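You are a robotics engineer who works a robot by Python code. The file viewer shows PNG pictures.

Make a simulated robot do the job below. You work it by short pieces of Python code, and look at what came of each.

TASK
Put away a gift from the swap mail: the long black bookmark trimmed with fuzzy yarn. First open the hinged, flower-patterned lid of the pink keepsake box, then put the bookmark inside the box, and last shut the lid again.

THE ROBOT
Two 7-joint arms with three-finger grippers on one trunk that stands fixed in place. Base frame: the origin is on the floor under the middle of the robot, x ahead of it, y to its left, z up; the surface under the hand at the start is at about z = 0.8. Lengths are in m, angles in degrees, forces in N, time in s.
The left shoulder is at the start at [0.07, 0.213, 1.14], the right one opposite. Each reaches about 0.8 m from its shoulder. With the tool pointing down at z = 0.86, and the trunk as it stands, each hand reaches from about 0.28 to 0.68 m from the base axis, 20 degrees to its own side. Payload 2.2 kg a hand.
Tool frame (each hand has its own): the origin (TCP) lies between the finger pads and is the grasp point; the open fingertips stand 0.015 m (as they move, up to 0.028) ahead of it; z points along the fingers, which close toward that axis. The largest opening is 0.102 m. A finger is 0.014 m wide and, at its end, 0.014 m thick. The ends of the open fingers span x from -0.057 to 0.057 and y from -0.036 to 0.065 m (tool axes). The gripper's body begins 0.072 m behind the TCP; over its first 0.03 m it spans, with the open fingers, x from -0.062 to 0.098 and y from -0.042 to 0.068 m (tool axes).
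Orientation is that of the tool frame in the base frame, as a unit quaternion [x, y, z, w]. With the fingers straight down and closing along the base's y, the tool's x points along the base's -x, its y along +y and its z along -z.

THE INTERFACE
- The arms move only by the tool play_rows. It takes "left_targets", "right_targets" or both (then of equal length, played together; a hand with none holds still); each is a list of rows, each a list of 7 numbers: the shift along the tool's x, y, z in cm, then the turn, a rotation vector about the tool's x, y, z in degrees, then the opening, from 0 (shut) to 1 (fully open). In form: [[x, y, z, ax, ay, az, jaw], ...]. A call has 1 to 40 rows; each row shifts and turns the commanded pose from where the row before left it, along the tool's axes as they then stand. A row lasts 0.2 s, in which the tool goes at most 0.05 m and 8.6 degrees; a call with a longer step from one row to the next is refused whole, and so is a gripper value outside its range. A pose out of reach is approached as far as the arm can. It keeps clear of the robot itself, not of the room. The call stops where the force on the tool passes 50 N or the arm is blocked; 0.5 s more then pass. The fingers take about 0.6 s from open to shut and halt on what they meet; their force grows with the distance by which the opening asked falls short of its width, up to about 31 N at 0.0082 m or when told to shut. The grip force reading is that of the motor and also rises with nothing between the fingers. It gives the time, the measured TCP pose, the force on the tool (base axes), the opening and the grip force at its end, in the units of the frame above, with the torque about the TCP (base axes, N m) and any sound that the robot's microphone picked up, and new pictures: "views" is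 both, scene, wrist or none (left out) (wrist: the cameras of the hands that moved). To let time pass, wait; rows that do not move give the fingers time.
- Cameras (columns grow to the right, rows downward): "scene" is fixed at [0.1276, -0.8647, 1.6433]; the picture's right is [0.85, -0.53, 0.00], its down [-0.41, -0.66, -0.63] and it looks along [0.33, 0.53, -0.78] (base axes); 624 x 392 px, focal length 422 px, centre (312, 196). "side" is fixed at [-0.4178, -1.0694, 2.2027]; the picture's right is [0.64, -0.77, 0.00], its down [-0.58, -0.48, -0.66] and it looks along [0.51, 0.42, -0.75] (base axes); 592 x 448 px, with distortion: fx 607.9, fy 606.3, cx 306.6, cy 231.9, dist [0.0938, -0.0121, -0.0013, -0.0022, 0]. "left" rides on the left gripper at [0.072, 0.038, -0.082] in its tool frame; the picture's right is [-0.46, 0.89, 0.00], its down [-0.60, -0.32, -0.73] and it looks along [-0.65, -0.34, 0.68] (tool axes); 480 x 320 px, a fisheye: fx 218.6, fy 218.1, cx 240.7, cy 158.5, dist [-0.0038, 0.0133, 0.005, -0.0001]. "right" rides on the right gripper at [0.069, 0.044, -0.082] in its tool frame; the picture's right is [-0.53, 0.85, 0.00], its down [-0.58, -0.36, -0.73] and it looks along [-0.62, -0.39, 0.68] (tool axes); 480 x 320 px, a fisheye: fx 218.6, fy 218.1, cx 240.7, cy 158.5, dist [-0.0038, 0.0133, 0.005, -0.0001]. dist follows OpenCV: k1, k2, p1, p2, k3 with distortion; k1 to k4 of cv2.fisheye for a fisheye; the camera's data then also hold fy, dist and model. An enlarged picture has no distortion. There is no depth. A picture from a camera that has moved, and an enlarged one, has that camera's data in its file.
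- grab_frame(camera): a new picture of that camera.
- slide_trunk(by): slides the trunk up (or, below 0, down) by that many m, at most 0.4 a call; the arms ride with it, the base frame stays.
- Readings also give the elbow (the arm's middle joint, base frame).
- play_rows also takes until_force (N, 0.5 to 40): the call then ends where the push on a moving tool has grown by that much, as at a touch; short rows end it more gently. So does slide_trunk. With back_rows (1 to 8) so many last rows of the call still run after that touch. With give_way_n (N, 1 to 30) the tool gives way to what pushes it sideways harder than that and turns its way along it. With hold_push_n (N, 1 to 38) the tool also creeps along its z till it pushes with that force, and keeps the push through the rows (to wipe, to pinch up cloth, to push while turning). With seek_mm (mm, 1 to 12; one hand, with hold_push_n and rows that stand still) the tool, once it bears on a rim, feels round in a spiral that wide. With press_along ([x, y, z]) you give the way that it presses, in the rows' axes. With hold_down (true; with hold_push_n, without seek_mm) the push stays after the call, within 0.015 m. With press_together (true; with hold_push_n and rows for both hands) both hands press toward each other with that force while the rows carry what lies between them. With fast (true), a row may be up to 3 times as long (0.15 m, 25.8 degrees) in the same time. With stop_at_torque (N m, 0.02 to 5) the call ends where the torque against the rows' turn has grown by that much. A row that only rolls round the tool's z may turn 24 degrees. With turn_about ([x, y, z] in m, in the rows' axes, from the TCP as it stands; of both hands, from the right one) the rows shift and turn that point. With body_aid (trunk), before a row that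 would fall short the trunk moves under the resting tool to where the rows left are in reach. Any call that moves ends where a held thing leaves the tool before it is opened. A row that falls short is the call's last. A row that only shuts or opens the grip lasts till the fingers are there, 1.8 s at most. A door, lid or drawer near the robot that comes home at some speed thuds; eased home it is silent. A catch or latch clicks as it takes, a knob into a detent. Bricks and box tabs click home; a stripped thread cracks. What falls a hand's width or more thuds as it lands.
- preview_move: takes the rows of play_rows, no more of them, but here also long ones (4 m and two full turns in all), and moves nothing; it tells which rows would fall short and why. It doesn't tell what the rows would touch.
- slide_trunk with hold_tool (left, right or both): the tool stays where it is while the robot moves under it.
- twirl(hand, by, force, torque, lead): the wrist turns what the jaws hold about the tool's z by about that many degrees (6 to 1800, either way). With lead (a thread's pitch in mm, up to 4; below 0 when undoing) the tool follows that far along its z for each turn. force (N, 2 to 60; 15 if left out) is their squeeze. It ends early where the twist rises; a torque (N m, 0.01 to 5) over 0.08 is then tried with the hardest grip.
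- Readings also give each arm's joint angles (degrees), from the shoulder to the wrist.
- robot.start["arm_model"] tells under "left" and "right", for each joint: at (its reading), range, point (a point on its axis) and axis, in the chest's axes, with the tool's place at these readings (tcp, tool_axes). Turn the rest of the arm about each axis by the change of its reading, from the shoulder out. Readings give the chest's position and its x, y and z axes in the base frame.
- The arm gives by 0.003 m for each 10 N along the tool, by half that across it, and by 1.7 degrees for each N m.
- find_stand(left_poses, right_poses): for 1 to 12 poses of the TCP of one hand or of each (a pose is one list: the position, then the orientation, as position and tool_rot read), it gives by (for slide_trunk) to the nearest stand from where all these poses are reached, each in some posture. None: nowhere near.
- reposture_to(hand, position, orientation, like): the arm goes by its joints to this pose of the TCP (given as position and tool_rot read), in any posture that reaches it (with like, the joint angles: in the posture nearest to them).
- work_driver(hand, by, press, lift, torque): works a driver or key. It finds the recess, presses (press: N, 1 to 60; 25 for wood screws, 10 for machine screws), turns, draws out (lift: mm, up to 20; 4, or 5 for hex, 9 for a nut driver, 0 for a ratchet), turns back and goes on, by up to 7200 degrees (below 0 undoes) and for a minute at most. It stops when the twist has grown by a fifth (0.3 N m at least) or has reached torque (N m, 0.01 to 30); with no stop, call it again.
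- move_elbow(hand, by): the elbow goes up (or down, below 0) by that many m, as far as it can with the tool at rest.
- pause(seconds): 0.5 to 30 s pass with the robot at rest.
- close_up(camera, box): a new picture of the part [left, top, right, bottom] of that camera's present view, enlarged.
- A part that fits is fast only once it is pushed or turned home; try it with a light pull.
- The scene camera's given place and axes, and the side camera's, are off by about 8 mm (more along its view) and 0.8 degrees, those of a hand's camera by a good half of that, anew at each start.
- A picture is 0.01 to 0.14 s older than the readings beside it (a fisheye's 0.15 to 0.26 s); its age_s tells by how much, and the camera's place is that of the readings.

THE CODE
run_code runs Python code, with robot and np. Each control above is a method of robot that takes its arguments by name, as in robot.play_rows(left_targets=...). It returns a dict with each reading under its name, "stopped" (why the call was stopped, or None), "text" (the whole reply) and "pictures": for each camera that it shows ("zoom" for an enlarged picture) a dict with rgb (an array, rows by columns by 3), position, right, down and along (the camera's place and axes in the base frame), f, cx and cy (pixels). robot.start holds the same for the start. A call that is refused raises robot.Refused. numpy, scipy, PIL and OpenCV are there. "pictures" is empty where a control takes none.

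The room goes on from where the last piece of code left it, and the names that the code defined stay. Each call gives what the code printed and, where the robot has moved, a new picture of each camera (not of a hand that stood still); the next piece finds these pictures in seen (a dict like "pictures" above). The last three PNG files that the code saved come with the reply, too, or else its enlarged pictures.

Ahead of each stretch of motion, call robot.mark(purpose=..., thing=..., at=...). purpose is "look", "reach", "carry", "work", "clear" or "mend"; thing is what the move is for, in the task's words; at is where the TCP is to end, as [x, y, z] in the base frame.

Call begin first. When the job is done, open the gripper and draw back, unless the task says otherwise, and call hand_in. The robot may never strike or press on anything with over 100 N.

Request:
begin()

```text
The code runs in /workdir/runs/start0.
time: 0.0
left_position: [0.4096, -0.0649, 1.1528]
left_tool_rot: [0.0, 1.0, 0.0, 0.001]
left_contact_force: [-0.5, 0.1, 0.3]
left_ft_torque: [0.01, -0.01, -0.01]
left_finger_gap: 0.1002
left_finger_force: 0.1
left_joint angles: [110.0, -0.4, -70.7, 76.0, -73.9, 112.5, -96.9]
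left_elbow: [0.3522, 0.184, 1.2512]
right_position: [0.3957, -0.4446, 1.1225]
right_tool_rot: [0.001, 1.0, 0.0, 0.0]
right_contact_force: [0.7, 0.3, 0.3]
right_ft_torque: [0.03, -0.02, -0.02]
right_finger_gap: 0.0998
right_finger_force: 0.0
right_joint angles: [-8.8, 119.4, 18.6, 91.8, 119.5, -96.5, 10.7]
right_elbow: [0.1193, -0.4705, 1.29]
trunk travel left (down, up): [-0.678, 0.262]
chest position: [0.0004, -0.0001, 1.1408]
chest axes: [[1.0, 0.0, 0.0], [0.0, 1.0, 0.0], [0.0, 0.0, 1.0]]
at 0 s; pictures: scene, right, left, side
```

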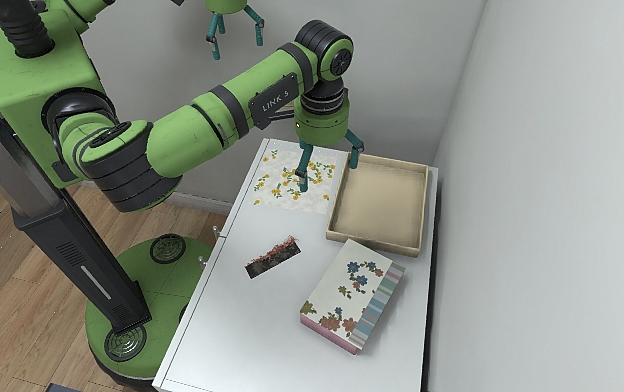

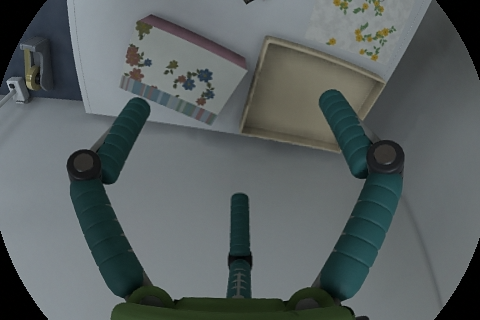

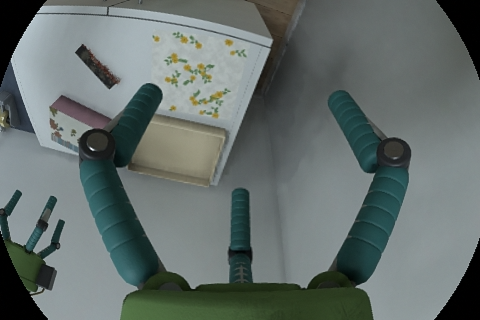

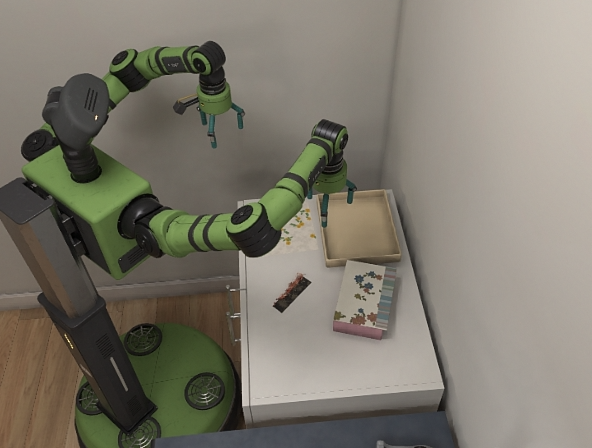

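```python
from PIL import Image
import json
print(robot.start.keys())
print(robot.start["arm_model"])
for k,p in robot.start['pictures'].items():
    print(k,{a:b for a,b in p.items() if a!='rgb'})
z1=robot.close_up(camera='scene',box=[280,225,430,365])
print(z1['text'])
z2=robot.close_up(camera='side',box=[315,245,415,350])
z3=robot.close_up(camera='scene',box=[230,220,320,290])
for n,z in (('a',z1),('b',z2),('c',z3)):
    p=z['pictures']['zoom']; print({a:b for a,b in p.items() if a!='rgb'}, p['rgb'].shape)
    Image.fromarray(p['rgb']).save(n+'.png')
```

```text
dict_keys(['stopped', 'text', 'time', 'left_position', 'left_tool_rot', 'left_contact_force', 'left_ft_torque', 'left_finger_gap', 'left_finger_force', 'left_joint angles', 'left_elbow', 'right_position', 'right_tool_rot', 'right_contact_force', 'right_ft_torque', 'right_finger_gap', 'right_finger_force', 'right_joint angles', 'right_elbow', 'trunk travel left (down, up)', 'chest position', 'chest axes', 'pictures', 'arm_model'])
{'left': {'at': [109.95, -0.43, -70.67, 75.97, -73.91, 112.47, -96.95], 'range': [[-66.0, 170.0], [-23.0, 147.0], [-147.0, 147.0], [2.0, 144.0], [-164.0, 164.0], [-115.0, 115.0], [-172.0, 172.0]], 'point': [[0.07, 0.1462, 0.0], [0.07, 0.2133, 0.0], [0.1551, 0.2126, 0.0309], [0.3501, 0.1839, 0.1118], [0.3871, 0.1085, 0.1532], [0.4082, -0.0651, 0.2256], [0.4082, -0.0651, 0.1706]], 'axis': [[0.0, -1.0, 0.0], [-0.3412, 0.0, 0.94], [-0.94, 0.0075, -0.3412], [0.3196, -0.3311, -0.8878], [-0.1118, 0.9173, -0.3823], [0.9927, 0.121, 0.0001], [-0.0001, 0.0, 1.0]], 'slides': [False, False, False, False, False, False, False], 'tcp': [0.4082, -0.0651, 0.0121], 'tool_axes': [[-1.0, -0.0001, -0.0001], [-0.0001, 1.0, 0.0], [0.0001, 0.0, -1.0]]}, 'right': {'at': [-8.76, 119.42, 18.57, 91.83, 119.5, -96.54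, 10.67], 'range': [[-66.0, 170.0], [-23.0, 147.0], [-147.0, 147.0], [2.0, 144.0], [-164.0, 164.0], [-115.0, 115.0], [-172.0, 172.0]], 'point': [[0.07, -0.1462, 0.0], [0.07, -0.2133, 0.0], [0.0768, -0.2921, 0.0439], [0.1207, -0.4715, 0.1501], [0.2107, -0.48, 0.1743], [0.3956, -0.4451, 0.1959], [0.3956, -0.4451, 0.1409]], 'axis': [[0.0, -1.0, 0.0], [-0.9883, 0.0, 0.1524], [0.0748, -0.8711, 0.4854], [-0.1889, 0.4656, 0.8646], [0.9763, 0.1841, 0.1141], [0.1853, -0.9827, 0.0002], [0.0003, -0.0001, -1.0]], 'slides': [False, False, False, False, False, False, False], 'tcp': [0.3956, -0.4451, -0.0176], 'tool_axes': [[-1.0, -0.0002, -0.0003], [-0.0002, 1.0, -0.0001], [0.0003, -0.0001, -1.0]]}}
scene {'position': array([ 0.1276, -0.8647,  1.6433]), 'right': array([ 0.8506, -0.5258,  0.    ]), 'down': array([-0.4102, -0.6634, -0.6258]), 'along': array([ 0.3291,  0.5323, -0.78  ]), 'f': 422.5, 'cx': 312.0, 'cy': 196.0, 'age_s': 0.072}
right {'position': array([ 0.326 , -0.4017,  1.2038]), 'right': array([5.333e-01, 8.459e-01, 8.000e-04]), 'down': array([ 0.5768, -0.3645,  0.731 ]), 'along': array([ 0.6186, -0.3894, -0.6824]), 'f': 218.6, 'cx': 240.7, 'cy': 158.5, 'fy': 218.1, 'dist': array([-0.0038,  0.0133,  0.005 , -0.0001]), 'model': 'fisheye', 'age_s': 0.196}
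left {'position': array([ 0.336 , -0.0282,  1.2341]), 'right': array([ 4.643e-01,  8.857e-01, -7.000e-04]), 'down': array([ 0.6037, -0.3159,  0.7319]), 'along': array([ 0.648 , -0.3402, -0.6814]), 'f': 218.6, 'cx': 240.7, 'cy': 158.5, 'fy': 218.1, 'dist': array([-0.0038,  0.0133,  0.005 , -0.0001]), 'model': 'fisheye', 'age_s': 0.198}
side {'position': array([-0.4178, -1.0694,  2.2027]), 'right': array([ 0.6363, -0.7715,  0.    ]), 'down': array([-0.58  , -0.4783, -0.6594]), 'along': array([ 0.5087,  0.4196, -0.7518]), 'f': 607.9, 'cx': 306.6, 'cy': 231.9, 'fy': 606.3, 'dist': array([ 0.0938, -0.0121, -0.0013, -0.0022,  0.    ]), 'model': 'radial', 'age_s': 0.077}
2.80 times; it has an f, cx and cy of its own
{'position': array([ 0.1276, -0.8647,  1.6433]), 'right': array([ 0.8506, -0.5258,  0.    ]), 'down': array([-0.4102, -0.6634, -0.6258]), 'along': array([ 0.3291,  0.5323, -0.78  ]), 'f': 1183.0, 'cx': 191.6, 'cy': -81.2, 'age_s': 0.072} (392, 624, 3)
{'position': array([-0.4178, -1.0694,  2.2027]), 'right': array([ 0.6363, -0.7715,  0.    ]), 'down': array([-0.58  , -0.4783, -0.6594]), 'along': array([ 0.5087,  0.4196, -0.7518]), 'f': 2609.1, 'cx': 45.7, 'cy': -56.6, 'age_s': 0.077} (450, 592, 3)
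{'position': array([ 0.1276, -0.8647,  1.6433]), 'right': array([ 0.8506, -0.5258,  0.    ]), 'down': array([-0.4102, -0.6634, -0.6258]), 'along': array([ 0.3291,  0.5323, -0.78  ]), 'f': 2366.0, 'cx': 519.2, 'cy': -134.4, 'age_s': 0.072} (392, 624, 3)
at 0 s; pictures: a.png, b.png, c.png
```

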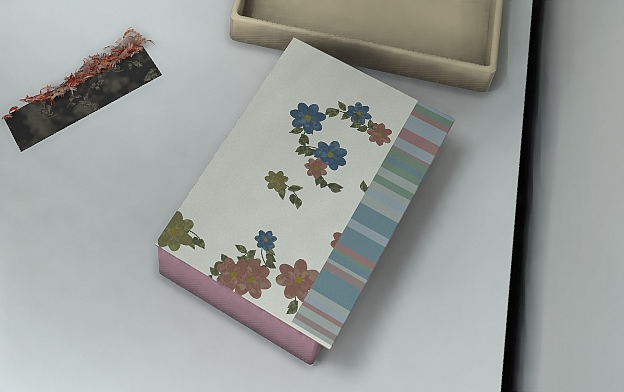

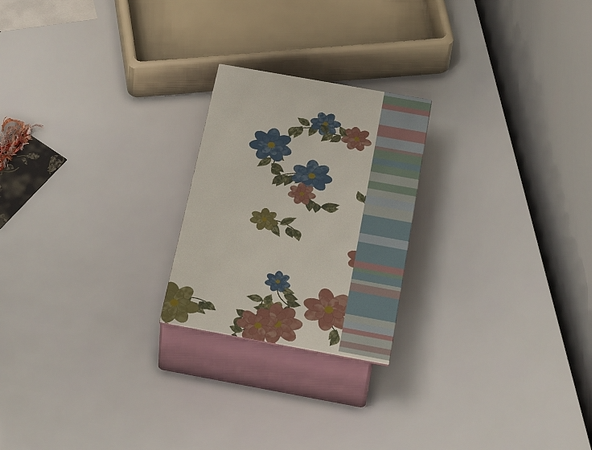

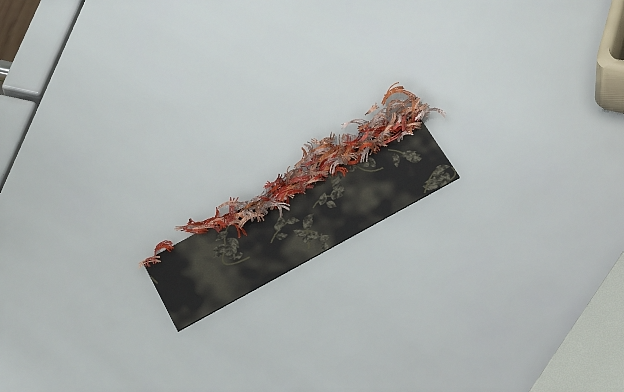

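```python
import cv2
from scipy.spatial.transform import Rotation as Ro
def ray(p,u,v):
    if p.get('model')=='fisheye':
        K=np.array([[p['f'],0,p['cx']],[0,p['fy'],p['cy']],[0,0,1]])
        x,y=cv2.fisheye.undistortPoints(np.array([[[u,v]]],float),K,np.array(p['dist']))[0,0]
    elif p.get('model')=='radial':
        K=np.array([[p['f'],0,p['cx']],[0,p['fy'],p['cy']],[0,0,1]])
        x,y=cv2.undistortPoints(np.array([[[u,v]]],float),K,np.array(p['dist']))[0,0]
    else:
        x=(u-p['cx'])/p['f'];y=(v-p['cy'])/p['f']
    d=p['right']*x+p['down']*y+p['along']
    return np.array(p['position']),d/np.linalg.norm(d)
def onz(p,u,v,z):
    o,d=ray(p,u,v); return o+d*(z-o[2])/d[2]
def tri(*obs):
    A=np.zeros((3,3));b=np.zeros(3);rs=[]
    for p,u,v in obs:
        o,d=ray(p,u,v);M=np.eye(3)-np.outer(d,d);A+=M;b+=M@o;rs.append((o,M))
    X=np.linalg.solve(A,b)
    return X,[float(np.linalg.norm(M@(X-o))) for o,M in rs]
def proj(p,X):
    X=np.atleast_2d(X)-p['position']
    c=np.stack([X@p['right'],X@p['down'],X@p['along']],1)
    if p.get('model')=='fisheye':
        r=np.hypot(c[:,0],c[:,1]);th=np.arctan2(r,c[:,2]);k=p['dist']
        td=th*(1+k[0]*th**2+k[1]*th**4+k[2]*th**6+k[3]*th**8)
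        return np.stack([p['f']*td*c[:,0]/r+p['cx'],p['fy']*td*c[:,1]/r+p['cy']],1)
    if p.get('model')=='radial':
        K=np.array([[p['f'],0,p['cx']],[0,p['fy'],p['cy']],[0,0,1]])
        return cv2.projectPoints(c,np.zeros(3),np.zeros(3),K,np.array(p['dist']))[0][:,0]
    return np.stack([p['f']*c[:,0]/c[:,2]+p['cx'],p['f']*c[:,1]/c[:,2]+p['cy']],1)
np.set_printoptions(precision=4,suppress=True)
A=z1['pictures']['zoom'];B=z2['pictures']['zoom'];C=z3['pictures']['zoom']
for a,b in [((294,38),(219,64)),((455,118),(432,101)),((331,349),(389,364)),((156,244),(160,322)),((314,365),(365,407)),((160,274),(159,369))]:
    print(tri((A,*a),(B,*b)))
z4=robot.close_up(camera='right',box=[105,0,265,135])
z5=robot.close_up(camera='left',box=[30,30,150,160])
z6=robot.close_up(camera='side',box=[255,260,330,325])
for n,z in (('a',z4),('b',z5),('c',z6)):
    p=z['pictures']['zoom']; print({a:b for a,b in p.items() if a!='rgb'}, p['rgb'].shape)
    Image.fromarray(p['rgb']).save(n+'.png')
```

```text
(array([ 0.4338, -0.508 ,  0.9305]), [0.001545829868318955, 0.0015458298683189108])
(array([ 0.4742, -0.6328,  0.9598]), [0.002328487755512906, 0.002328487755512846])
(array([ 0.3307, -0.7034,  0.9149]), [0.004271225405187703, 0.004271225405187545])
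(array([ 0.2753, -0.583 ,  0.9051]), [0.0018085105062532107, 0.0018085105062532797])
(array([ 0.3317, -0.6925,  0.8552]), [0.0043549035916016126, 0.004354903591601665])
(array([ 0.2775, -0.5826,  0.8507]), [0.0020227144077825067, 0.002022714407782516])
{'position': array([ 0.326 , -0.4017,  1.2038]), 'right': array([0.5333, 0.8459, 0.0008]), 'down': array([ 0.5768, -0.3645,  0.731 ]), 'along': array([ 0.6186, -0.3894, -0.6824]), 'f': 463.2, 'cx': 416.6, 'cy': 509.0, 'age_s': 0.196} (480, 480, 3)
{'position': array([ 0.336 , -0.0282,  1.2341]), 'right': array([ 0.4643,  0.8857, -0.0007]), 'down': array([ 0.6037, -0.3159,  0.7319]), 'along': array([ 0.648 , -0.3402, -0.6814]), 'f': 384.2, 'cx': 649.1, 'cy': 436.4, 'age_s': 0.198} (480, 480, 3)
{'position': array([-0.4178, -1.0694,  2.2027]), 'right': array([ 0.6363, -0.7715,  0.    ]), 'down': array([-0.58  , -0.4783, -0.6594]), 'along': array([ 0.5087,  0.4196, -0.7518]), 'f': 4212.3, 'cx': 393.3, 'cy': -195.4, 'age_s': 0.077} (450, 592, 3)
at 0 s; pictures: a.png, b.png, c.png
```

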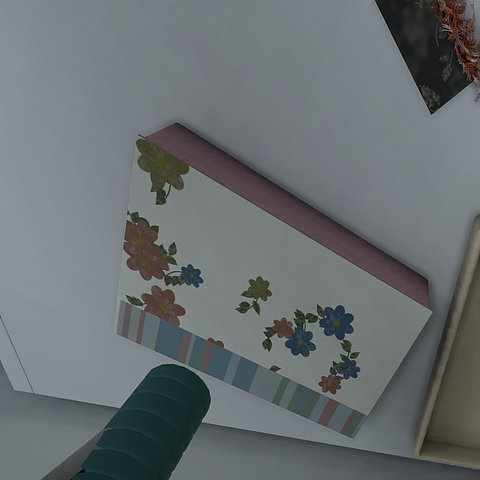

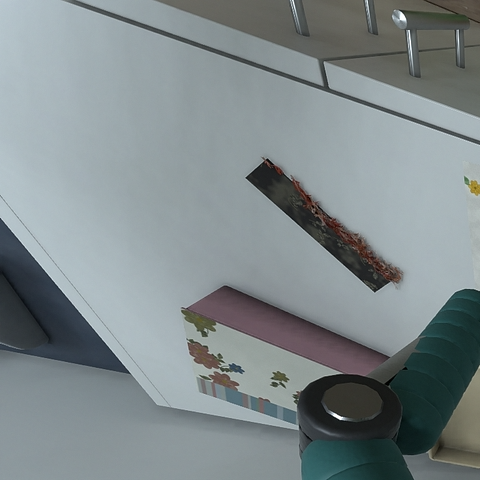

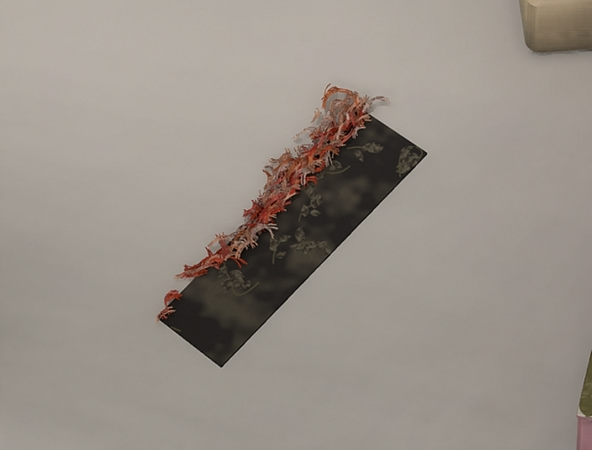

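```python
D=z4['pictures']['zoom'];E=z5['pictures']['zoom'];F=z6['pictures']['zoom']
obs={
'L1':[(A,294,38),(B,219,64),(D,433,311)],
'L2':[(A,455,118),(B,432,101),(D,354,438)],
'L3':[(A,331,349),(B,389,364),(D,114,333),(E,198,391)],
'L4':[(A,156,244),(B,160,322),(D,138,134),(E,181,308)],
'B4':[(A,160,274),(B,159,369),(D,177,122),(E,225,286)],
'B1':[(D,429,277),(E,392,357)],
'M1':[(C,459,178),(F,427,153),(D,432,114),(E,375,292)],
'M2':[(C,178,331),(F,222,367),(E,246,178)],
'M3':[(C,145,265),(F,160,321),(E,265,158)],
}
for k,o in obs.items(): print(k,tri(*o))
```

```text
L1 (array([ 0.4661, -0.4756,  0.8645]), [0.004300839196166252, 0.01124431400060231, 0.007433513170873722])
L2 (array([ 0.5303, -0.5986,  0.8616]), [0.0058975309714375925, 0.012162720656098056, 0.0064521683498374996])
L3 (array([ 0.3503, -0.6892,  0.8607]), [0.005557233674085046, 0.011547978221197616, 0.006037742297562847, 0.0038271114101577335])
L4 (array([ 0.2872, -0.5651,  0.861 ]), [0.0030498579332657073, 0.011011899296266985, 0.006827777930904531, 0.004094869327954293])
B4 (array([ 0.2899, -0.5646,  0.8044]), [0.0035910156203659833, 0.010953991715301526, 0.007067845919622465, 0.0037812716395665556])
B1 (array([ 0.4489, -0.4697,  0.8127]), [0.005150328116537674, 0.005150328116537603])
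M1 (array([ 0.3775, -0.4183,  0.8031]), [0.003063647146123137, 0.012320984586638214, 0.007204597298298223, 0.004046389959621778])
M2 (array([ 0.249 , -0.4213,  0.8031]), [0.0044880294739808166, 0.008992980294729827, 0.004920195758326418])
M3 (array([ 0.2498, -0.3877,  0.8031]), [0.0034039678475301944, 0.008964142925018008, 0.0058340972919912176])
at 0 s; pictures: none, as the robot has not moved
```

```python
def zoom(cam,box,name=None,scale=1):
    p=robot.close_up(camera=cam,box=box)['pictures']['zoom']
    if name:
        im=Image.fromarray(p['rgb'])
        if scale!=1: im=im.resize((int(im.width*scale),int(im.height*scale)),Image.LANCZOS)
        im.save(name+'.png')
    return p
G1=zoom('scene',[270,85,390,200],'a',1.5)
G2=zoom('side',[165,65,260,155],'b',1.5)
G3=zoom('side',[325,295,400,345],'c',1.5)
```

```text
at 0 s; pictures: a.png, b.png, c.png
```

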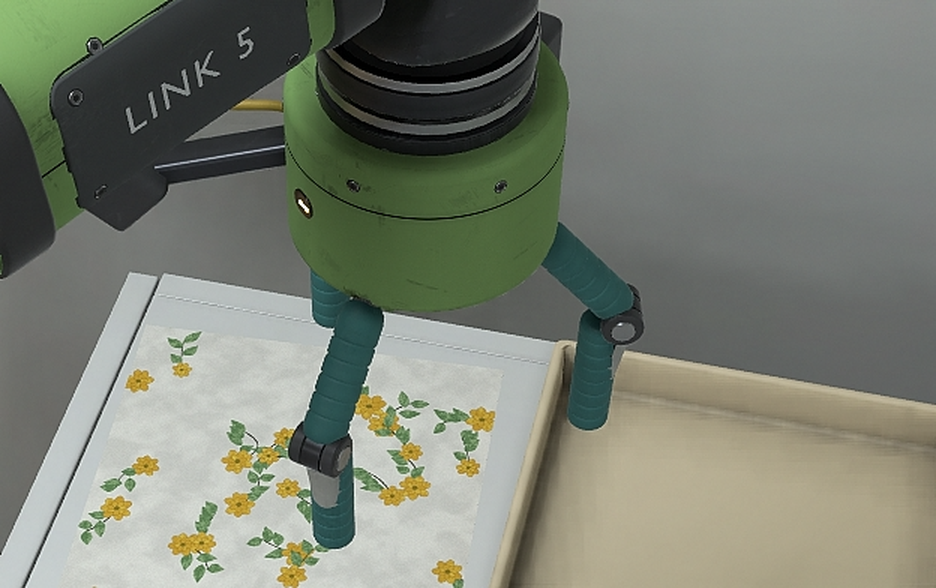

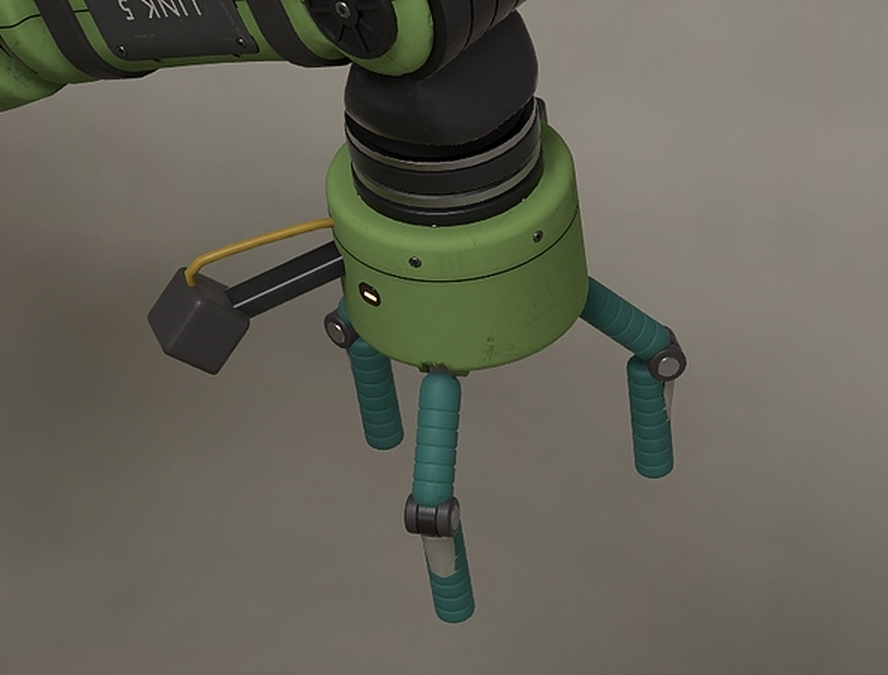

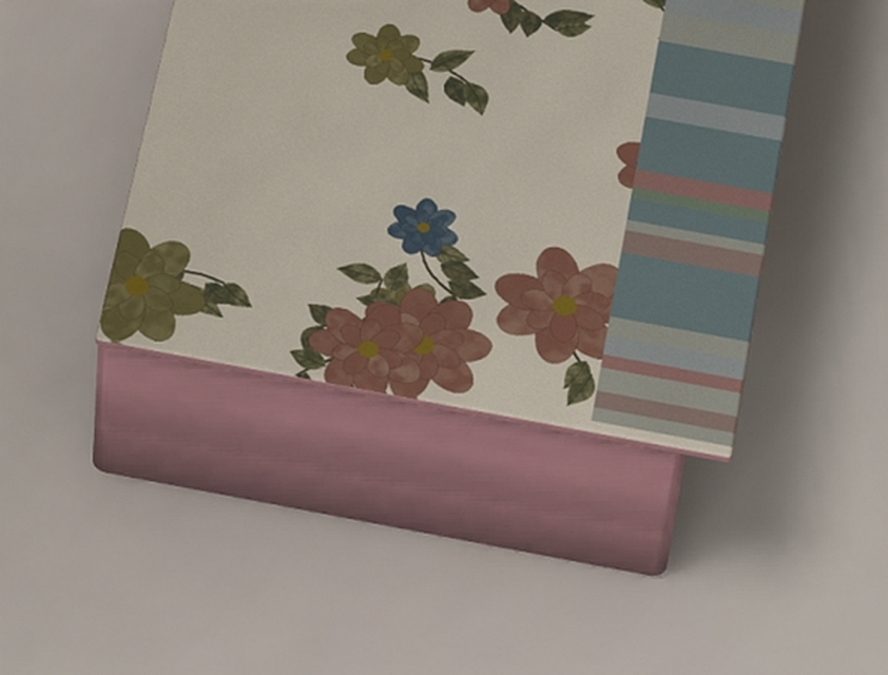

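```python
H1=zoom('scene',[190,0,280,70],'a',1.5)
H2=zoom('side',[300,160,380,235],'b',1.5)
S=robot.start['pictures']
im=np.vstack([S['right']['rgb'],S['left']['rgb']])
Image.fromarray(im).resize((960,1280),Image.LANCZOS).save('c.png')
```

```text
at 0 s; pictures: a.png, b.png, c.png
```

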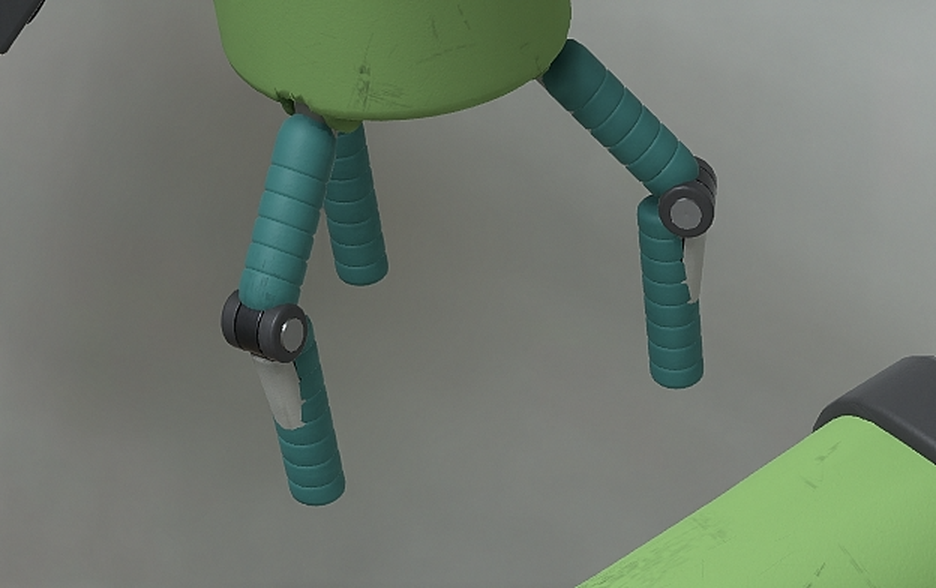

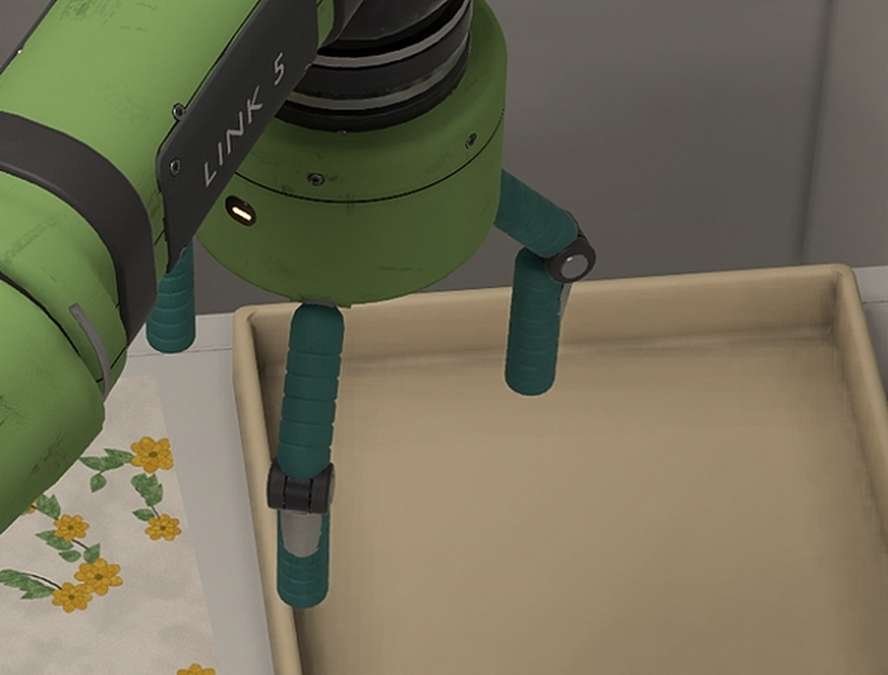

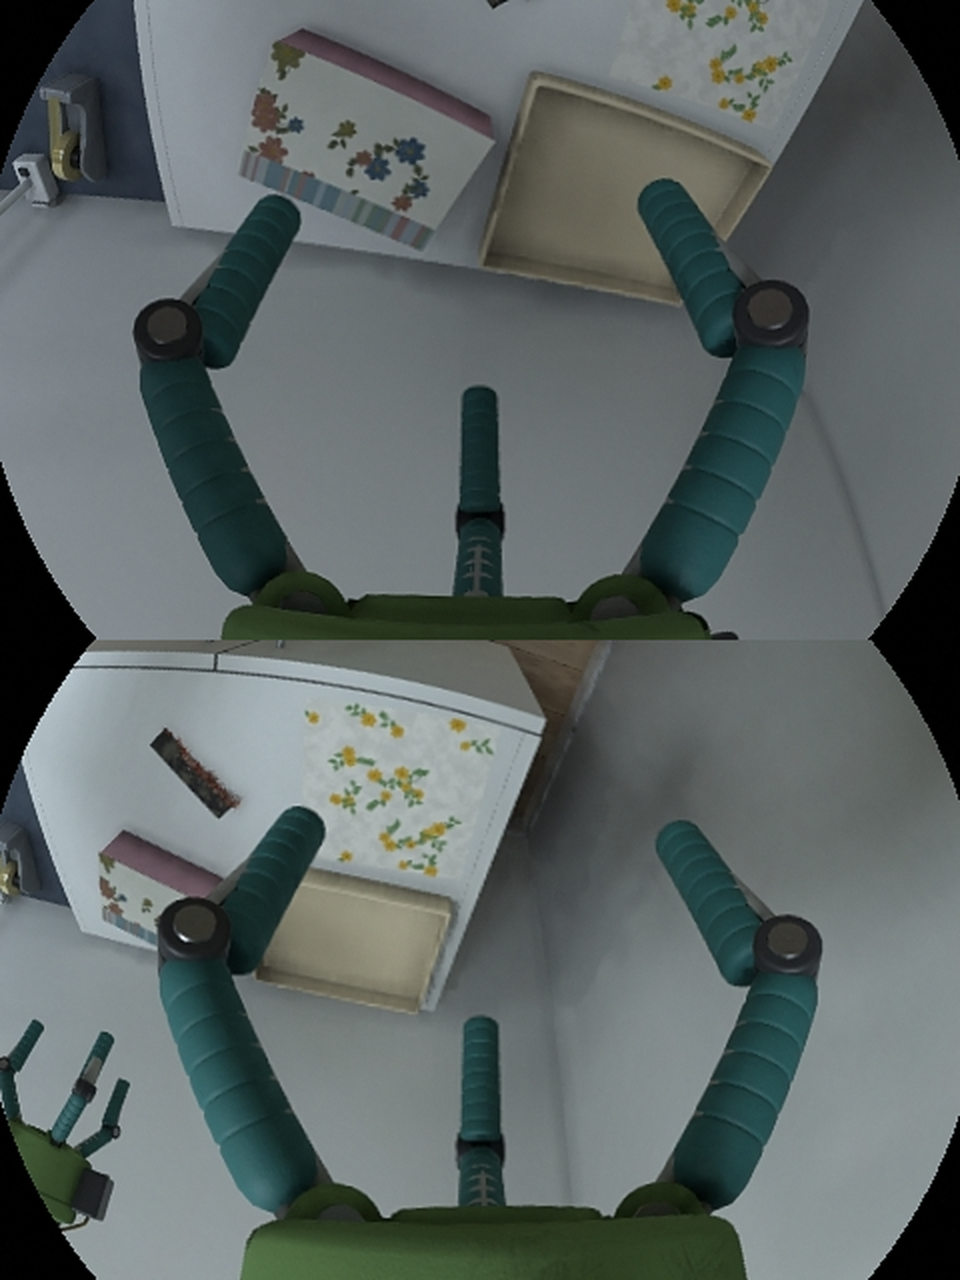

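```python
H3=zoom('scene',[235,125,445,270],'a',1.5)
H4=zoom('side',[225,175,455,420],'b',2)
H5=zoom('right',[115,5,175,65],'c',1.5)
```

```text
at 0 s; pictures: a.png, b.png, c.png
```

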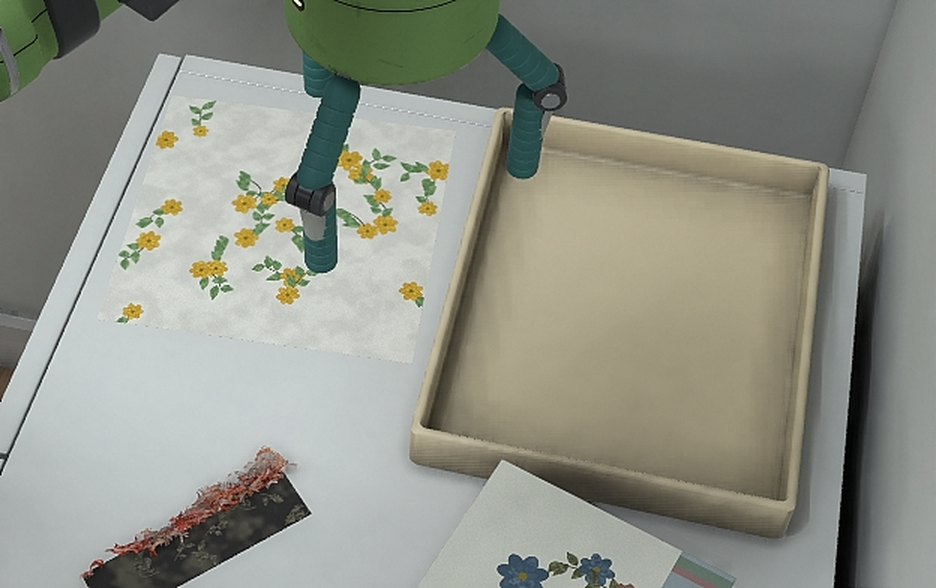

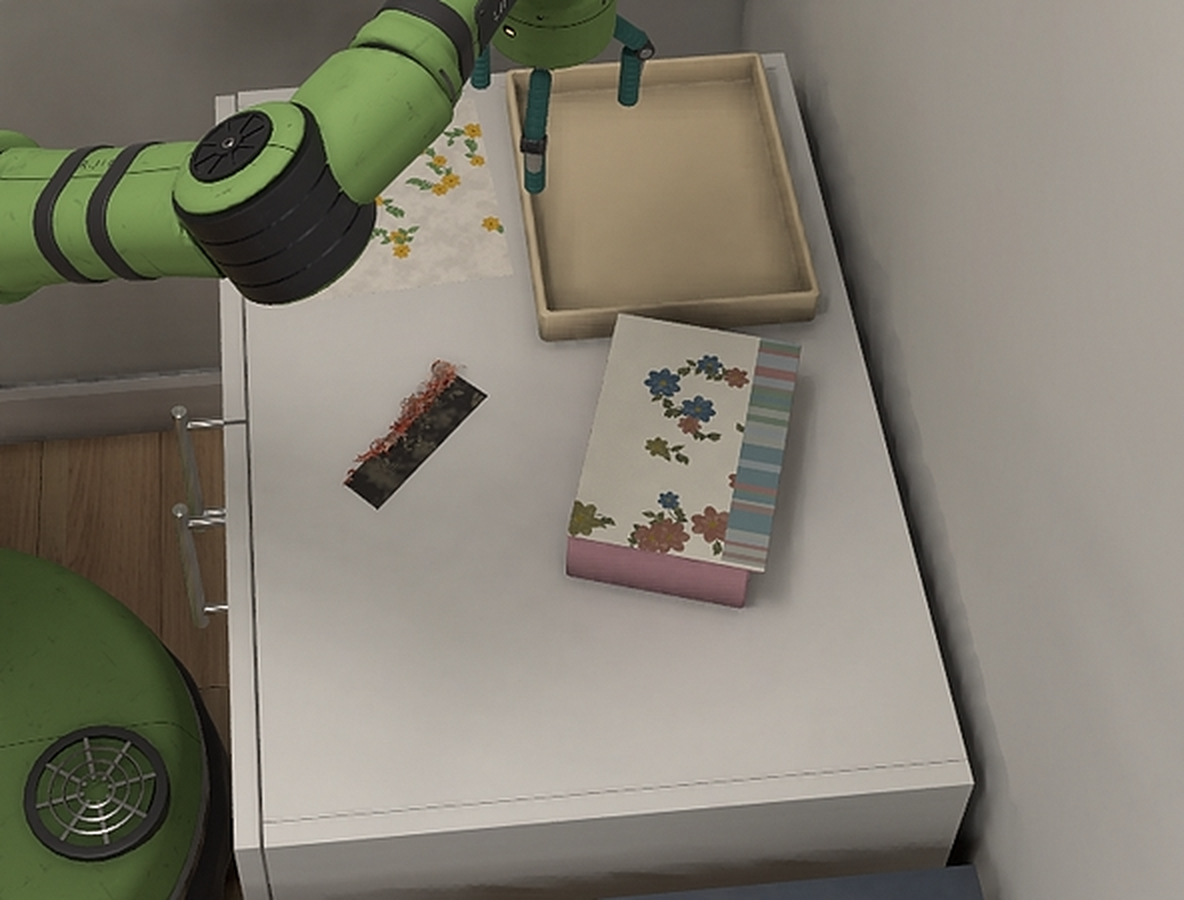

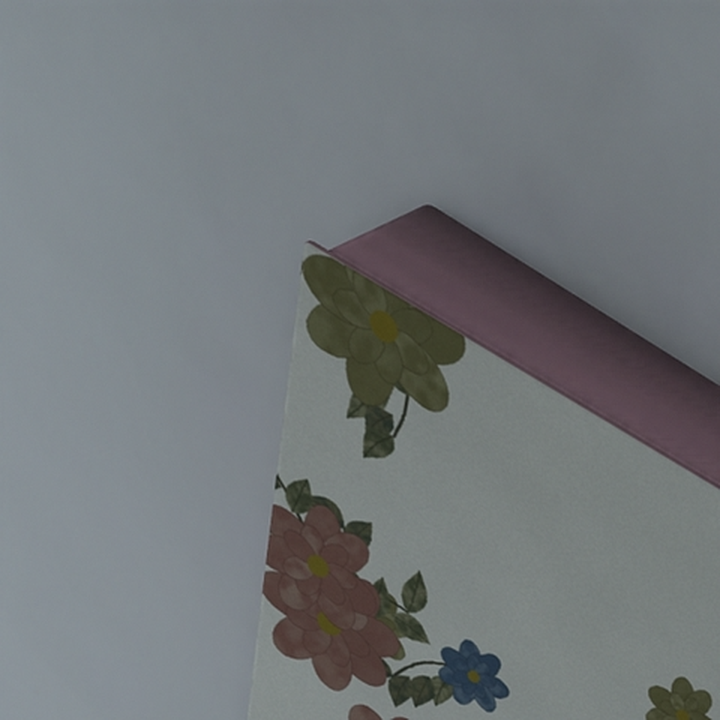

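```python
from scipy.optimize import least_squares
st=robot.start
def tips(pos,q,gap=0.1,z=0.0145):
    R=Ro.from_quat(q);r=gap/2+0.007
    return {a:np.array(pos)+R.apply([r*np.cos(np.radians(a)),r*np.sin(np.radians(a)),z]) for a in (90,210,330)}
TL=tips(st['left_position'],st['left_tool_rot']);TR=tips(st['right_position'],st['right_tool_rot'])
for nm,p,T,s in (('G1',G1,TR,1.5),('G2',G2,TL,1.5),('H1',H1,TL,1.5),('H2',H2,TR,1.5),('right',S['right'],TR,2),('left',S['left'],TL,2),('left',S['left'],TR,2)):
    print(nm,{a:(proj(p,T[a])[0]*s).round() for a in T})
def corr(p,e):
    # e: translation (camera axes), rotvec (camera axes)
    M=np.stack([p['right'],p['down'],p['along']],1)
    q=dict(p);q['position']=p['position']+M@e[:3]
    M2=M@Ro.from_rotvec(e[3:]).as_matrix()
    q['right'],q['down'],q['along']=M2.T
    return q
cams=['scene','side','right','left']
known=[('scene',G1,TR[330],334/1.5,536/1.5),('scene',G1,TR[210],587/1.5,418/1.5),
('side',G2,TL[90],384/1.5,438/1.5),('side',G2,TL[330],455/1.5,611/1.5),('side',G2,TL[210],654/1.5,467/1.5),
('scene',H1,TL[90],362/1.5,273/1.5),('scene',H1,TL[330],317/1.5,491/1.5),('scene',H1,TL[210],677/1.5,375/1.5),
('side',H2,TR[90],171/1.5,338/1.5),('side',H2,TR[330],303/1.5,592/1.5),('side',H2,TR[210],530/1.5,380/1.5),
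('left',S['left'],TR[330],37/2,(1023-640)/2),('left',S['left'],TR[90],107/2,(1035-640)/2),('left',S['left'],TR[210],124/2,(1082-640)/2),
('right',S['right'],TR[210],480/2,392/2),('left',S['left'],TL[210],481/2,(1022-640)/2),
('right',S['right'],TR[330],279/2,214/2),('right',S['right'],TR[90],660/2,199/2),
('left',S['left'],TL[330],304/2,(826-640)/2),('left',S['left'],TL[90],677/2,(840-640)/2)]
cn={id(A):'scene',id(B):'side',id(C):'scene',id(D):'right',id(E):'left',id(F):'side',id(H3):'scene',id(H4):'side',id(H5):'right',id(S['left']):'left',id(S['right']):'right'}
obs2={k:list(v) for k,v in obs.items() if k not in('B1','B4')}
obs2['N1']=[(H3,412/1.5,292/1.5),(H4,491/2,224/2),(S['right'],664/2,83/2),(S['left'],346/2,(856-640)/2)]
obs2['N2']=[(H3,438/1.5,171/1.5),(H4,473/2,131/2),(S['right'],749/2,115/2),(S['left'],431/2,(871-640)/2)]
obs2['N3']=[(H3,133/1.5,312/1.5),(S['left'],313/2,(717-640)/2)]
obs2['N4']=[(H3,167/1.5,140/1.5),(S['left'],458/2,(725-640)/2)]
obs2['N5']=[(H4,974/2,782/2),(S['right'],172/2,226/2),(E,159,406)]
obs2['Lf1']=[(A,307,118),(B,271,146),(D,337,321)]
obs2['Lf2']=[(A,265,240),(B,278,281),(D,191,275),(E,236,369)]
names=list(obs2)
X0=np.array([tri(*obs2[k])[0][:2] for k in names])
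def unpack(x):
    e={c:x[6*i:6*i+6] for i,c in enumerate(cams)}
    zt,zl=x[24:26];P={k:np.r_[x[26+2*i:28+2*i],zl if k[0]=='L' else zt+(0.0015 if k[0]=='M' else 0)] for i,k in enumerate(names)}
    return e,P
sig={'scene':0.5/422,'side':0.5/607,'right':0.6/218,'left':0.6/218}
def res(x):
    e,P=unpack(x);r=[]
    for c in cams:
        k=1 if c in('scene','side') else 0.6
        r+=list(e[c]/(k*np.array([.005,.005,.008,.009,.009,.009])))
    for c,p,X,u,v in known: r+=list((proj(corr(p,e[c]),X)[0]-[u,v])/p['f']/sig[c]/2)
    for k in names:
        for p,u,v in obs2[k]:
            c=cn[id(p)];r+=list((proj(corr(p,e[c]),P[k])[0]-[u,v])/p['f']/sig[c])
    return np.array(r)
sol=least_squares(res,np.r_[np.zeros(24),0.8,0.86,X0.ravel()])
EC,P=unpack(sol.x)
print(sol.cost,len(sol.fun),np.abs(sol.fun).max())
cov=np.linalg.inv(sol.jac.T@sol.jac);print(np.sqrt(np.diag(cov))[24:34])
for c in cams: print(c,EC[c][:3],np.degrees(EC[c][3:]))
for k in P: print(k,P[k])
for a,b in (('L4','L1'),('L3','L2'),('L4','L3'),('L1','L2'),('M2','M1'),('M2','M3')):
    d=P[b]-P[a];print(a,b,np.linalg.norm(d),np.degrees(np.arctan2(d[1],d[0])))
```

```text
G1 {90: array([311., 307.]), 210: array([566., 405.]), 330: array([314., 523.])}
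G2 {90: array([343., 465.]), 210: array([607., 494.]), 330: array([411., 635.])}
H1 {90: array([322., 261.]), 210: array([634., 358.]), 330: array([278., 474.])}
H2 {90: array([113., 374.]), 210: array([465., 417.]), 330: array([241., 623.])}
right {90: array([670., 183.]), 210: array([489., 381.]), 330: array([294., 195.])}
left {90: array([677., 197.]), 210: array([480., 381.]), 330: array([302., 183.])}
left {90: array([103., 392.]), 210: array([120., 437.]), 330: array([ 35., 379.])}
13.646822374169636 156 1.596745589583414
[0.0014 0.0013 0.0012 0.001  0.0015 0.0013 0.0012 0.0015 0.001  0.0011]
scene [-0.0024 -0.0056 -0.0044] [-0.1631 -0.3022 -0.3954]
side [-0.0024  0.0002  0.0088] [-0.3137 -0.5478  0.2158]
right [ 0.0032 -0.0048  0.0005] [-0.101   0.1679  0.1359]
left [ 0.0002  0.0002 -0.0009] [ 0.4101 -0.2714  0.3196]
L1 [ 0.4609 -0.4668  0.8581]
L2 [ 0.5241 -0.5899  0.8581]
L3 [ 0.3443 -0.6821  0.8581]
L4 [ 0.2811 -0.5585  0.8581]
M1 [ 0.3706 -0.4119  0.8018]
M2 [ 0.2397 -0.4151  0.8018]
M3 [ 0.2402 -0.3816  0.8018]
N1 [ 0.507  -0.3046  0.8003]
N2 [ 0.578  -0.2261  0.8003]
N3 [ 0.3487 -0.2275  0.8003]
N4 [ 0.4356 -0.1069  0.8003]
N5 [ 0.331  -0.8687  0.8003]
Lf1 [ 0.4289 -0.5318  0.8581]
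Lf2 [ 0.3486 -0.5967  0.8581]
L4 L1 0.20180965640046117 27.009987765045576
L3 L2 0.2021193887224118 27.1549351004263
L4 L3 0.13882926363271703 -62.953497690187554
L1 L2 0.13831848403501373 -62.82532986503944
M2 M1 0.13094053690754487 1.3910602611421667
M2 M3 0.033494452462852785 89.19488544214187
at 0 s; pictures: none, as the robot has not moved
```

```python
ang=np.radians(27.1)
U=np.array([np.cos(ang),np.sin(ang),0]);W=np.array([np.sin(ang),-np.cos(ang),0]);Z=np.array([0,0,1.])
O=np.array([0.2811,-0.5586,0])
def bx(X): X=np.asarray(X)-O; return np.stack([X@U,X@W,X@Z],-1)
def wd(u,w,z): return O+u*U+w*W+z*Z
def onu(p,a,b,u):
    o,d=ray(p,a,b);t=(u-(o-O)@U)/(d@U);return bx(o+t*d)
g=corr(G3,EC['side'])
for nm,a,b,u in (('lid tip top',731,456,0),('lid tip bot',731,461,0),('lid hinge',97,339,0),('box top front',683,456,.005),('box bot front',668,572,.005),('box bot back',94,468,.005),('box top back',99,346,.005)):
    print(nm,onu(g,a/1.5,b/1.5,u))
h=corr(H5,EC['right'])
for nm,a,b,z in (('L4',307,241,.858),('box top',331,250,.855),('box bot',428,204,.801)): print(nm,bx(onz(h,a/1.5,b/1.5,z)))
h=corr(H4,EC['side'])
for a,b in ((974,782),(783,53),(236,850),(217,96),(541,340),(817,320)):
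    X=onz(h,a/2,b/2,.8);print(X,bx(X))
# arm model
AM=st['arm_model']['right']
def fk(q,chest=np.array([0,0,1.1408])):
    R=Ro.identity();t=np.zeros(3);pts=[]
    for i in range(7):
        p=np.array(AM['point'][i]);a=np.array(AM['axis'][i]);a=a/np.linalg.norm(a)
        pts.append(R.apply(p)+t+chest)
        Ri=Ro.from_rotvec(a*np.radians(q[i]-AM['at'][i]))
        t=t+R.apply(p-Ri.apply(p));R=R*Ri
    return R.apply(AM['tcp'])+t+chest,R*Ro.from_matrix(np.array(AM['tool_axes']).T),np.array(pts)
p,R,pts=fk(AM['at']);print(np.linalg.norm(pts[3]-pts[1]),np.linalg.norm(pts[5]-pts[3]))
for e in (2,10,15,20,30,45,60):
    q=list(AM['at']);q[3]=e;pts=fk(q)[2];print(e,np.linalg.norm(pts[5]-pts[1]))
# knuckle in tool frame
X=tri((corr(G1,EC['scene']),344/1.5,457/1.5),(corr(H2,EC['side']),333/1.5,487/1.5))
g1=corr(H1,EC['scene']);RL=Ro.from_quat(st['left_tool_rot'])
def infinger(p,a,b,angd,off,pos,R):
    o,d=ray(p,a,b);o=R.inv().apply(o-pos);d=R.inv().apply(d)
    er=np.array([np.cos(np.radians(angd)),np.sin(np.radians(angd)),0]);et=np.cross([0,0,1],er)
    if d@et>0: off=-off
    X=o+d*(off-o@et)/(d@et);return X@er,X[2]
print('knuckle',infinger(g1,686/1.5,212/1.5,210,0.009,np.array(st['left_position']),RL))
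print('prox',infinger(g1,563/1.5,65/1.5,210,0.0,np.array(st['left_position']),RL))
print('tip',infinger(g1,677/1.5,375/1.5,210,0.0,np.array(st['left_position']),RL))
```

```text
lid tip top [0.     0.1386 0.8575]
lid tip bot [-0.      0.1387  0.8555]
lid hinge [ 0.     -0.0002  0.8577]
box top front [0.005  0.1285 0.8461]
box bot front [0.005  0.1292 0.7981]
box bot back [ 0.005  -0.0004  0.7968]
box top back [ 0.005  -0.0005  0.8471]
L4 [0.     0.0001 0.858 ]
box top [0.0031 0.0003 0.855 ]
box bot [0.0029 0.0005 0.801 ]
[ 0.3308 -0.8686  0.8   ] [-0.0969  0.2986  0.8   ]
[ 0.8218 -0.3763  0.8   ] [0.5644 0.084  0.8   ]
[-0.0204 -0.5181  0.8   ] [-0.25   -0.1734  0.8   ]
[ 0.4705 -0.0278  0.8   ] [ 0.4104 -0.3862  0.8   ]
[ 0.4398 -0.4095  0.8   ] [ 0.2092 -0.0604  0.8   ]
[ 0.5932 -0.5656  0.8   ] [0.2746 0.1484 0.8   ]
0.30293190654006724 0.27993679643805314
2 0.580941044138899
10 0.582829537562872
15 0.5825701753577935
20 0.5812035881013705
30 0.5751613058299104
45 0.5579274989189097
60 0.5311652007883368
knuckle (np.float64(0.06560933247039197), np.float64(-0.03444724772972718))
prox (np.float64(0.038749818294273965), np.float64(-0.0673651979059493))
tip (np.float64(0.058012651776620364), np.float64(0.015450015072562384))
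at 0 s; pictures: none, as the robot has not moved
```

```python
R0=Ro.from_quat([0,1,0,0])
def yawR(deg): return Ro.from_euler('z',deg,degrees=True)*R0
def ztip(Rr): return 0.028-0.058*(1-np.sqrt(1-((Rr-0.0212)/0.058)**2))
def er(a): return np.array([np.cos(np.radians(a)),np.sin(np.radians(a)),0])
def jaw_of(Rr): return 2*(Rr-0.007)/0.102
def hand_pts(Rr):
    pts=[];rad=[];lab=[];zt=ztip(Rr)
    for nm,a in (('A',330),('B',210),('C',90)):
        for s in np.arange(0.003,0.048,0.002): pts.append(er(a)*Rr+Z*(zt-s));rad.append(.007);lab.append(nm)
        k=er(a)*(Rr+.008)+Z*(zt-.0495);pts.append(k);rad.append(.0105);lab.append(nm+'k')
        b=er(a)*0.029+Z*-0.079
        for s in np.linspace(0,1,12): pts.append(k+(b-k)*s);rad.append(.0075);lab.append(nm+'p')
    for z in (-0.078,-0.1,-0.125):
        for a in range(0,360,15): pts.append(er(a)*.037+Z*z);rad.append(.007);lab.append('palm')
    pts.append(np.array([.078,.05,-.092]));rad.append(.023);lab.append('cam')
    for z in (-.16,-.2135): pts.append(Z*z);rad.append(.05);lab.append('wrist')
    return np.array(pts),np.array(rad),np.array(lab)
HZ=0.8555;LW=0.1386;LL=0.202
def sdbox(Q,lo,hi):
    d=np.maximum(np.array(lo)-Q,Q-np.array(hi));return np.linalg.norm(np.maximum(d,0),axis=-1)+np.minimum(d.max(-1),0)
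def d_lid(Q,th):
    c,s=np.cos(np.radians(th)),np.sin(np.radians(th))
    L=np.stack([Q[:,0],Q[:,1]*c+(Q[:,2]-HZ)*s,-Q[:,1]*s+(Q[:,2]-HZ)*c],1)
    return sdbox(L,[0,0,0],[LL,LW,.0025])
def d_box(Q):
    t=.003
    return np.min([sdbox(Q,[.003,0,.8],[.199,t,HZ]),sdbox(Q,[.003,.1287-t,.8],[.199,.1287,HZ]),sdbox(Q,[.003,0,.8],[.003+t,.1287,HZ]),sdbox(Q,[.199-t,0,.8],[.199,.1287,HZ])],0)
def ori(tau,rho,head=0):
    return Ro.from_euler('z',head,degrees=True)*Ro.from_rotvec(W*np.radians(tau))*yawR(-2.9+rho)
print(ori(50,0).apply(Z)@np.stack([U,W,Z],1))
def pose_from_tip(uwz,tau,rho,Rr,head=0):
    R=ori(tau,rho,head);return wd(*uwz)-R.apply(er(330)*Rr+Z*ztip(Rr)),R,Rr
def lidpt(u,a,n,th):
    c,s=np.cos(np.radians(th)),np.sin(np.radians(th));return (u,a*c-n*s,HZ+a*s+n*c)
from scipy.interpolate import PchipInterpolator as PI
Rc=0.033
def lid_pose(th):
    tau=float(PI([-5,12,50,100,130],[50,50,42,18,10])(th));rho=float(PI([-5,12,50,100,130],[0,0,32,64,66])(th))
    a=float(PI([-5,0,10,16,30,50,100,130],[.1372,.1372,.1361,.132,.118,.110,.106,.106])(th))
    R=ori(tau,rho);d=R.apply(Z);c,s=np.cos(np.radians(th)),np.sin(np.radians(th))
    du=d@U;dn=d@(-s*W+c*Z)
    u=float(PI([-5,30,100,130],[.012,.012,.024,.024])(th))
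    n=(u*dn-0.007*np.hypot(du,dn))/du if dn<0 else -0.007
    return pose_from_tip(lidpt(u,a,n,th),tau,rho,Rc)
def report(pose,thn):
    p,R,Rr=pose;pts,rad,lab=hand_pts(Rr);Q=bx(R.apply(pts)+p)
    ths=np.arange(max(-6,thn-15),thn+40,.25);ds=np.array([d_lid(Q,t)-rad for t in ths]);free=ds.min(1)>0
    segs=[];i=0
    while i<len(ths):
        if free[i]:
            j=i
            while j+1<len(ths) and free[j+1]: j+=1
            segs.append((float(ths[i]),str(lab[ds[i].argmin()]),float(ths[j]),str(lab[ds[j].argmin()])));i=j
        i+=1
    db=d_box(Q)-rad;wr=p-R.apply(Z)*.2135
    print(thn,'tipA',Q[0],'box %.4f'%db.min(),lab[db.argmin()],'reach %.3f'%np.linalg.norm(wr-[.07,-.2133,1.1408]),segs)
for th in (-3,0,4,8,12,16,20,30,40,50,60,70,80,90,100,110): report(lid_pose(th),th)
```

```text
[ 0.766   0.     -0.6428]
-3 tipA [0.0097 0.136  0.8311] box 0.0003 A reach 0.568 [(-3.0, 'A', 2.0, 'C'), (31.25, 'Cp', 36.75, 'Cp')]
0 tipA [0.0097 0.1372 0.8382] box 0.0015 A reach 0.568 [(0.0, 'A', 5.75, 'C'), (33.75, 'Cp', 39.75, 'Cp')]
4 tipA [0.0097 0.138  0.8479] box 0.0023 A reach 0.567 [(4.0, 'A', 10.5, 'C'), (37.25, 'Cp', 43.75, 'Cp')]
8 tipA [0.0097 0.1378 0.8575] box 0.0023 A reach 0.564 [(-6.0, 'A', -3.25, 'A'), (8.0, 'A', 15.25, 'C'), (40.5, 'Cp', 47.75, 'Cp')]
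12 tipA [0.0097 0.1362 0.867 ] box 0.0068 A reach 0.561 [(-3.0, 'A', 0.75, 'A'), (12.0, 'A', 20.0, 'C'), (44.0, 'Ck', 51.75, 'Ck')]
16 tipA [0.0097 0.1321 0.8758] box 0.0136 A reach 0.555 [(1.0, 'A', 4.5, 'A'), (16.0, 'A', 24.5, 'C'), (48.25, 'Ck', 55.75, 'Ck')]
20 tipA [0.0097 0.1267 0.8838] box 0.0213 A reach 0.547 [(5.0, 'A', 8.25, 'A'), (20.0, 'A', 29.25, 'C'), (52.5, 'Ck', 59.75, 'Ck')]
30 tipA [0.0098 0.1114 0.9006] box 0.0382 A reach 0.524 [(15.0, 'A', 17.25, 'A'), (30.0, 'A', 41.0, 'C'), (63.75, 'Ck', 69.75, 'Ck')]
40 tipA [0.0105 0.0984 0.916 ] box 0.0537 A reach 0.502 [(25.0, 'A', 26.75, 'A'), (40.0, 'A', 52.5, 'C'), (74.0, 'Ck', 79.75, 'Ck')]
50 tipA [0.0124 0.0852 0.9299] box 0.0676 A reach 0.481 [(35.0, 'A', 36.25, 'A'), (56.75, 'B', 63.75, 'C'), (83.0, 'Ck', 89.75, 'Ck')]
60 tipA [0.0149 0.0707 0.9425] box 0.0804 A reach 0.460 [(45.0, 'A', 46.0, 'A'), (67.25, 'B', 74.75, 'C'), (90.75, 'Ck', 99.75, 'Ck')]
70 tipA [0.0176 0.0537 0.9529] box 0.0911 A reach 0.438 [(55.0, 'A', 56.0, 'A'), (70.0, 'B', 70.0, 'B'), (78.0, 'B', 85.75, 'C'), (98.25, 'Ck', 109.75, 'C')]
80 tipA [0.0202 0.0329 0.9607] box 0.0992 A reach 0.413 [(65.0, 'A', 67.5, 'A'), (79.25, 'A', 82.0, 'B'), (89.5, 'B', 96.0, 'C'), (106.5, 'C', 119.75, 'C')]
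90 tipA [0.0222 0.007  0.9645] box 0.1020 A reach 0.385 [(75.0, 'A', 81.25, 'A'), (90.25, 'A', 95.25, 'B'), (103.25, 'B', 107.0, 'C'), (118.25, 'C', 129.75, 'C')]
100 tipA [ 0.0231 -0.0115  0.964 ] box 0.1021 A reach 0.366 [(85.0, 'Ak', 90.75, 'A'), (99.75, 'A', 104.0, 'B'), (112.75, 'B', 115.25, 'C'), (125.75, 'C', 139.75, 'C')]
110 tipA [ 0.0232 -0.0297  0.9604] box 0.1020 A reach 0.348 [(95.0, 'Ak', 98.25, 'A'), (109.5, 'A', 112.5, 'B'), (121.25, 'B', 124.0, 'C'), (133.0, 'C', 149.75, 'C')]
at 0 s; pictures: none, as the robot has not moved
```

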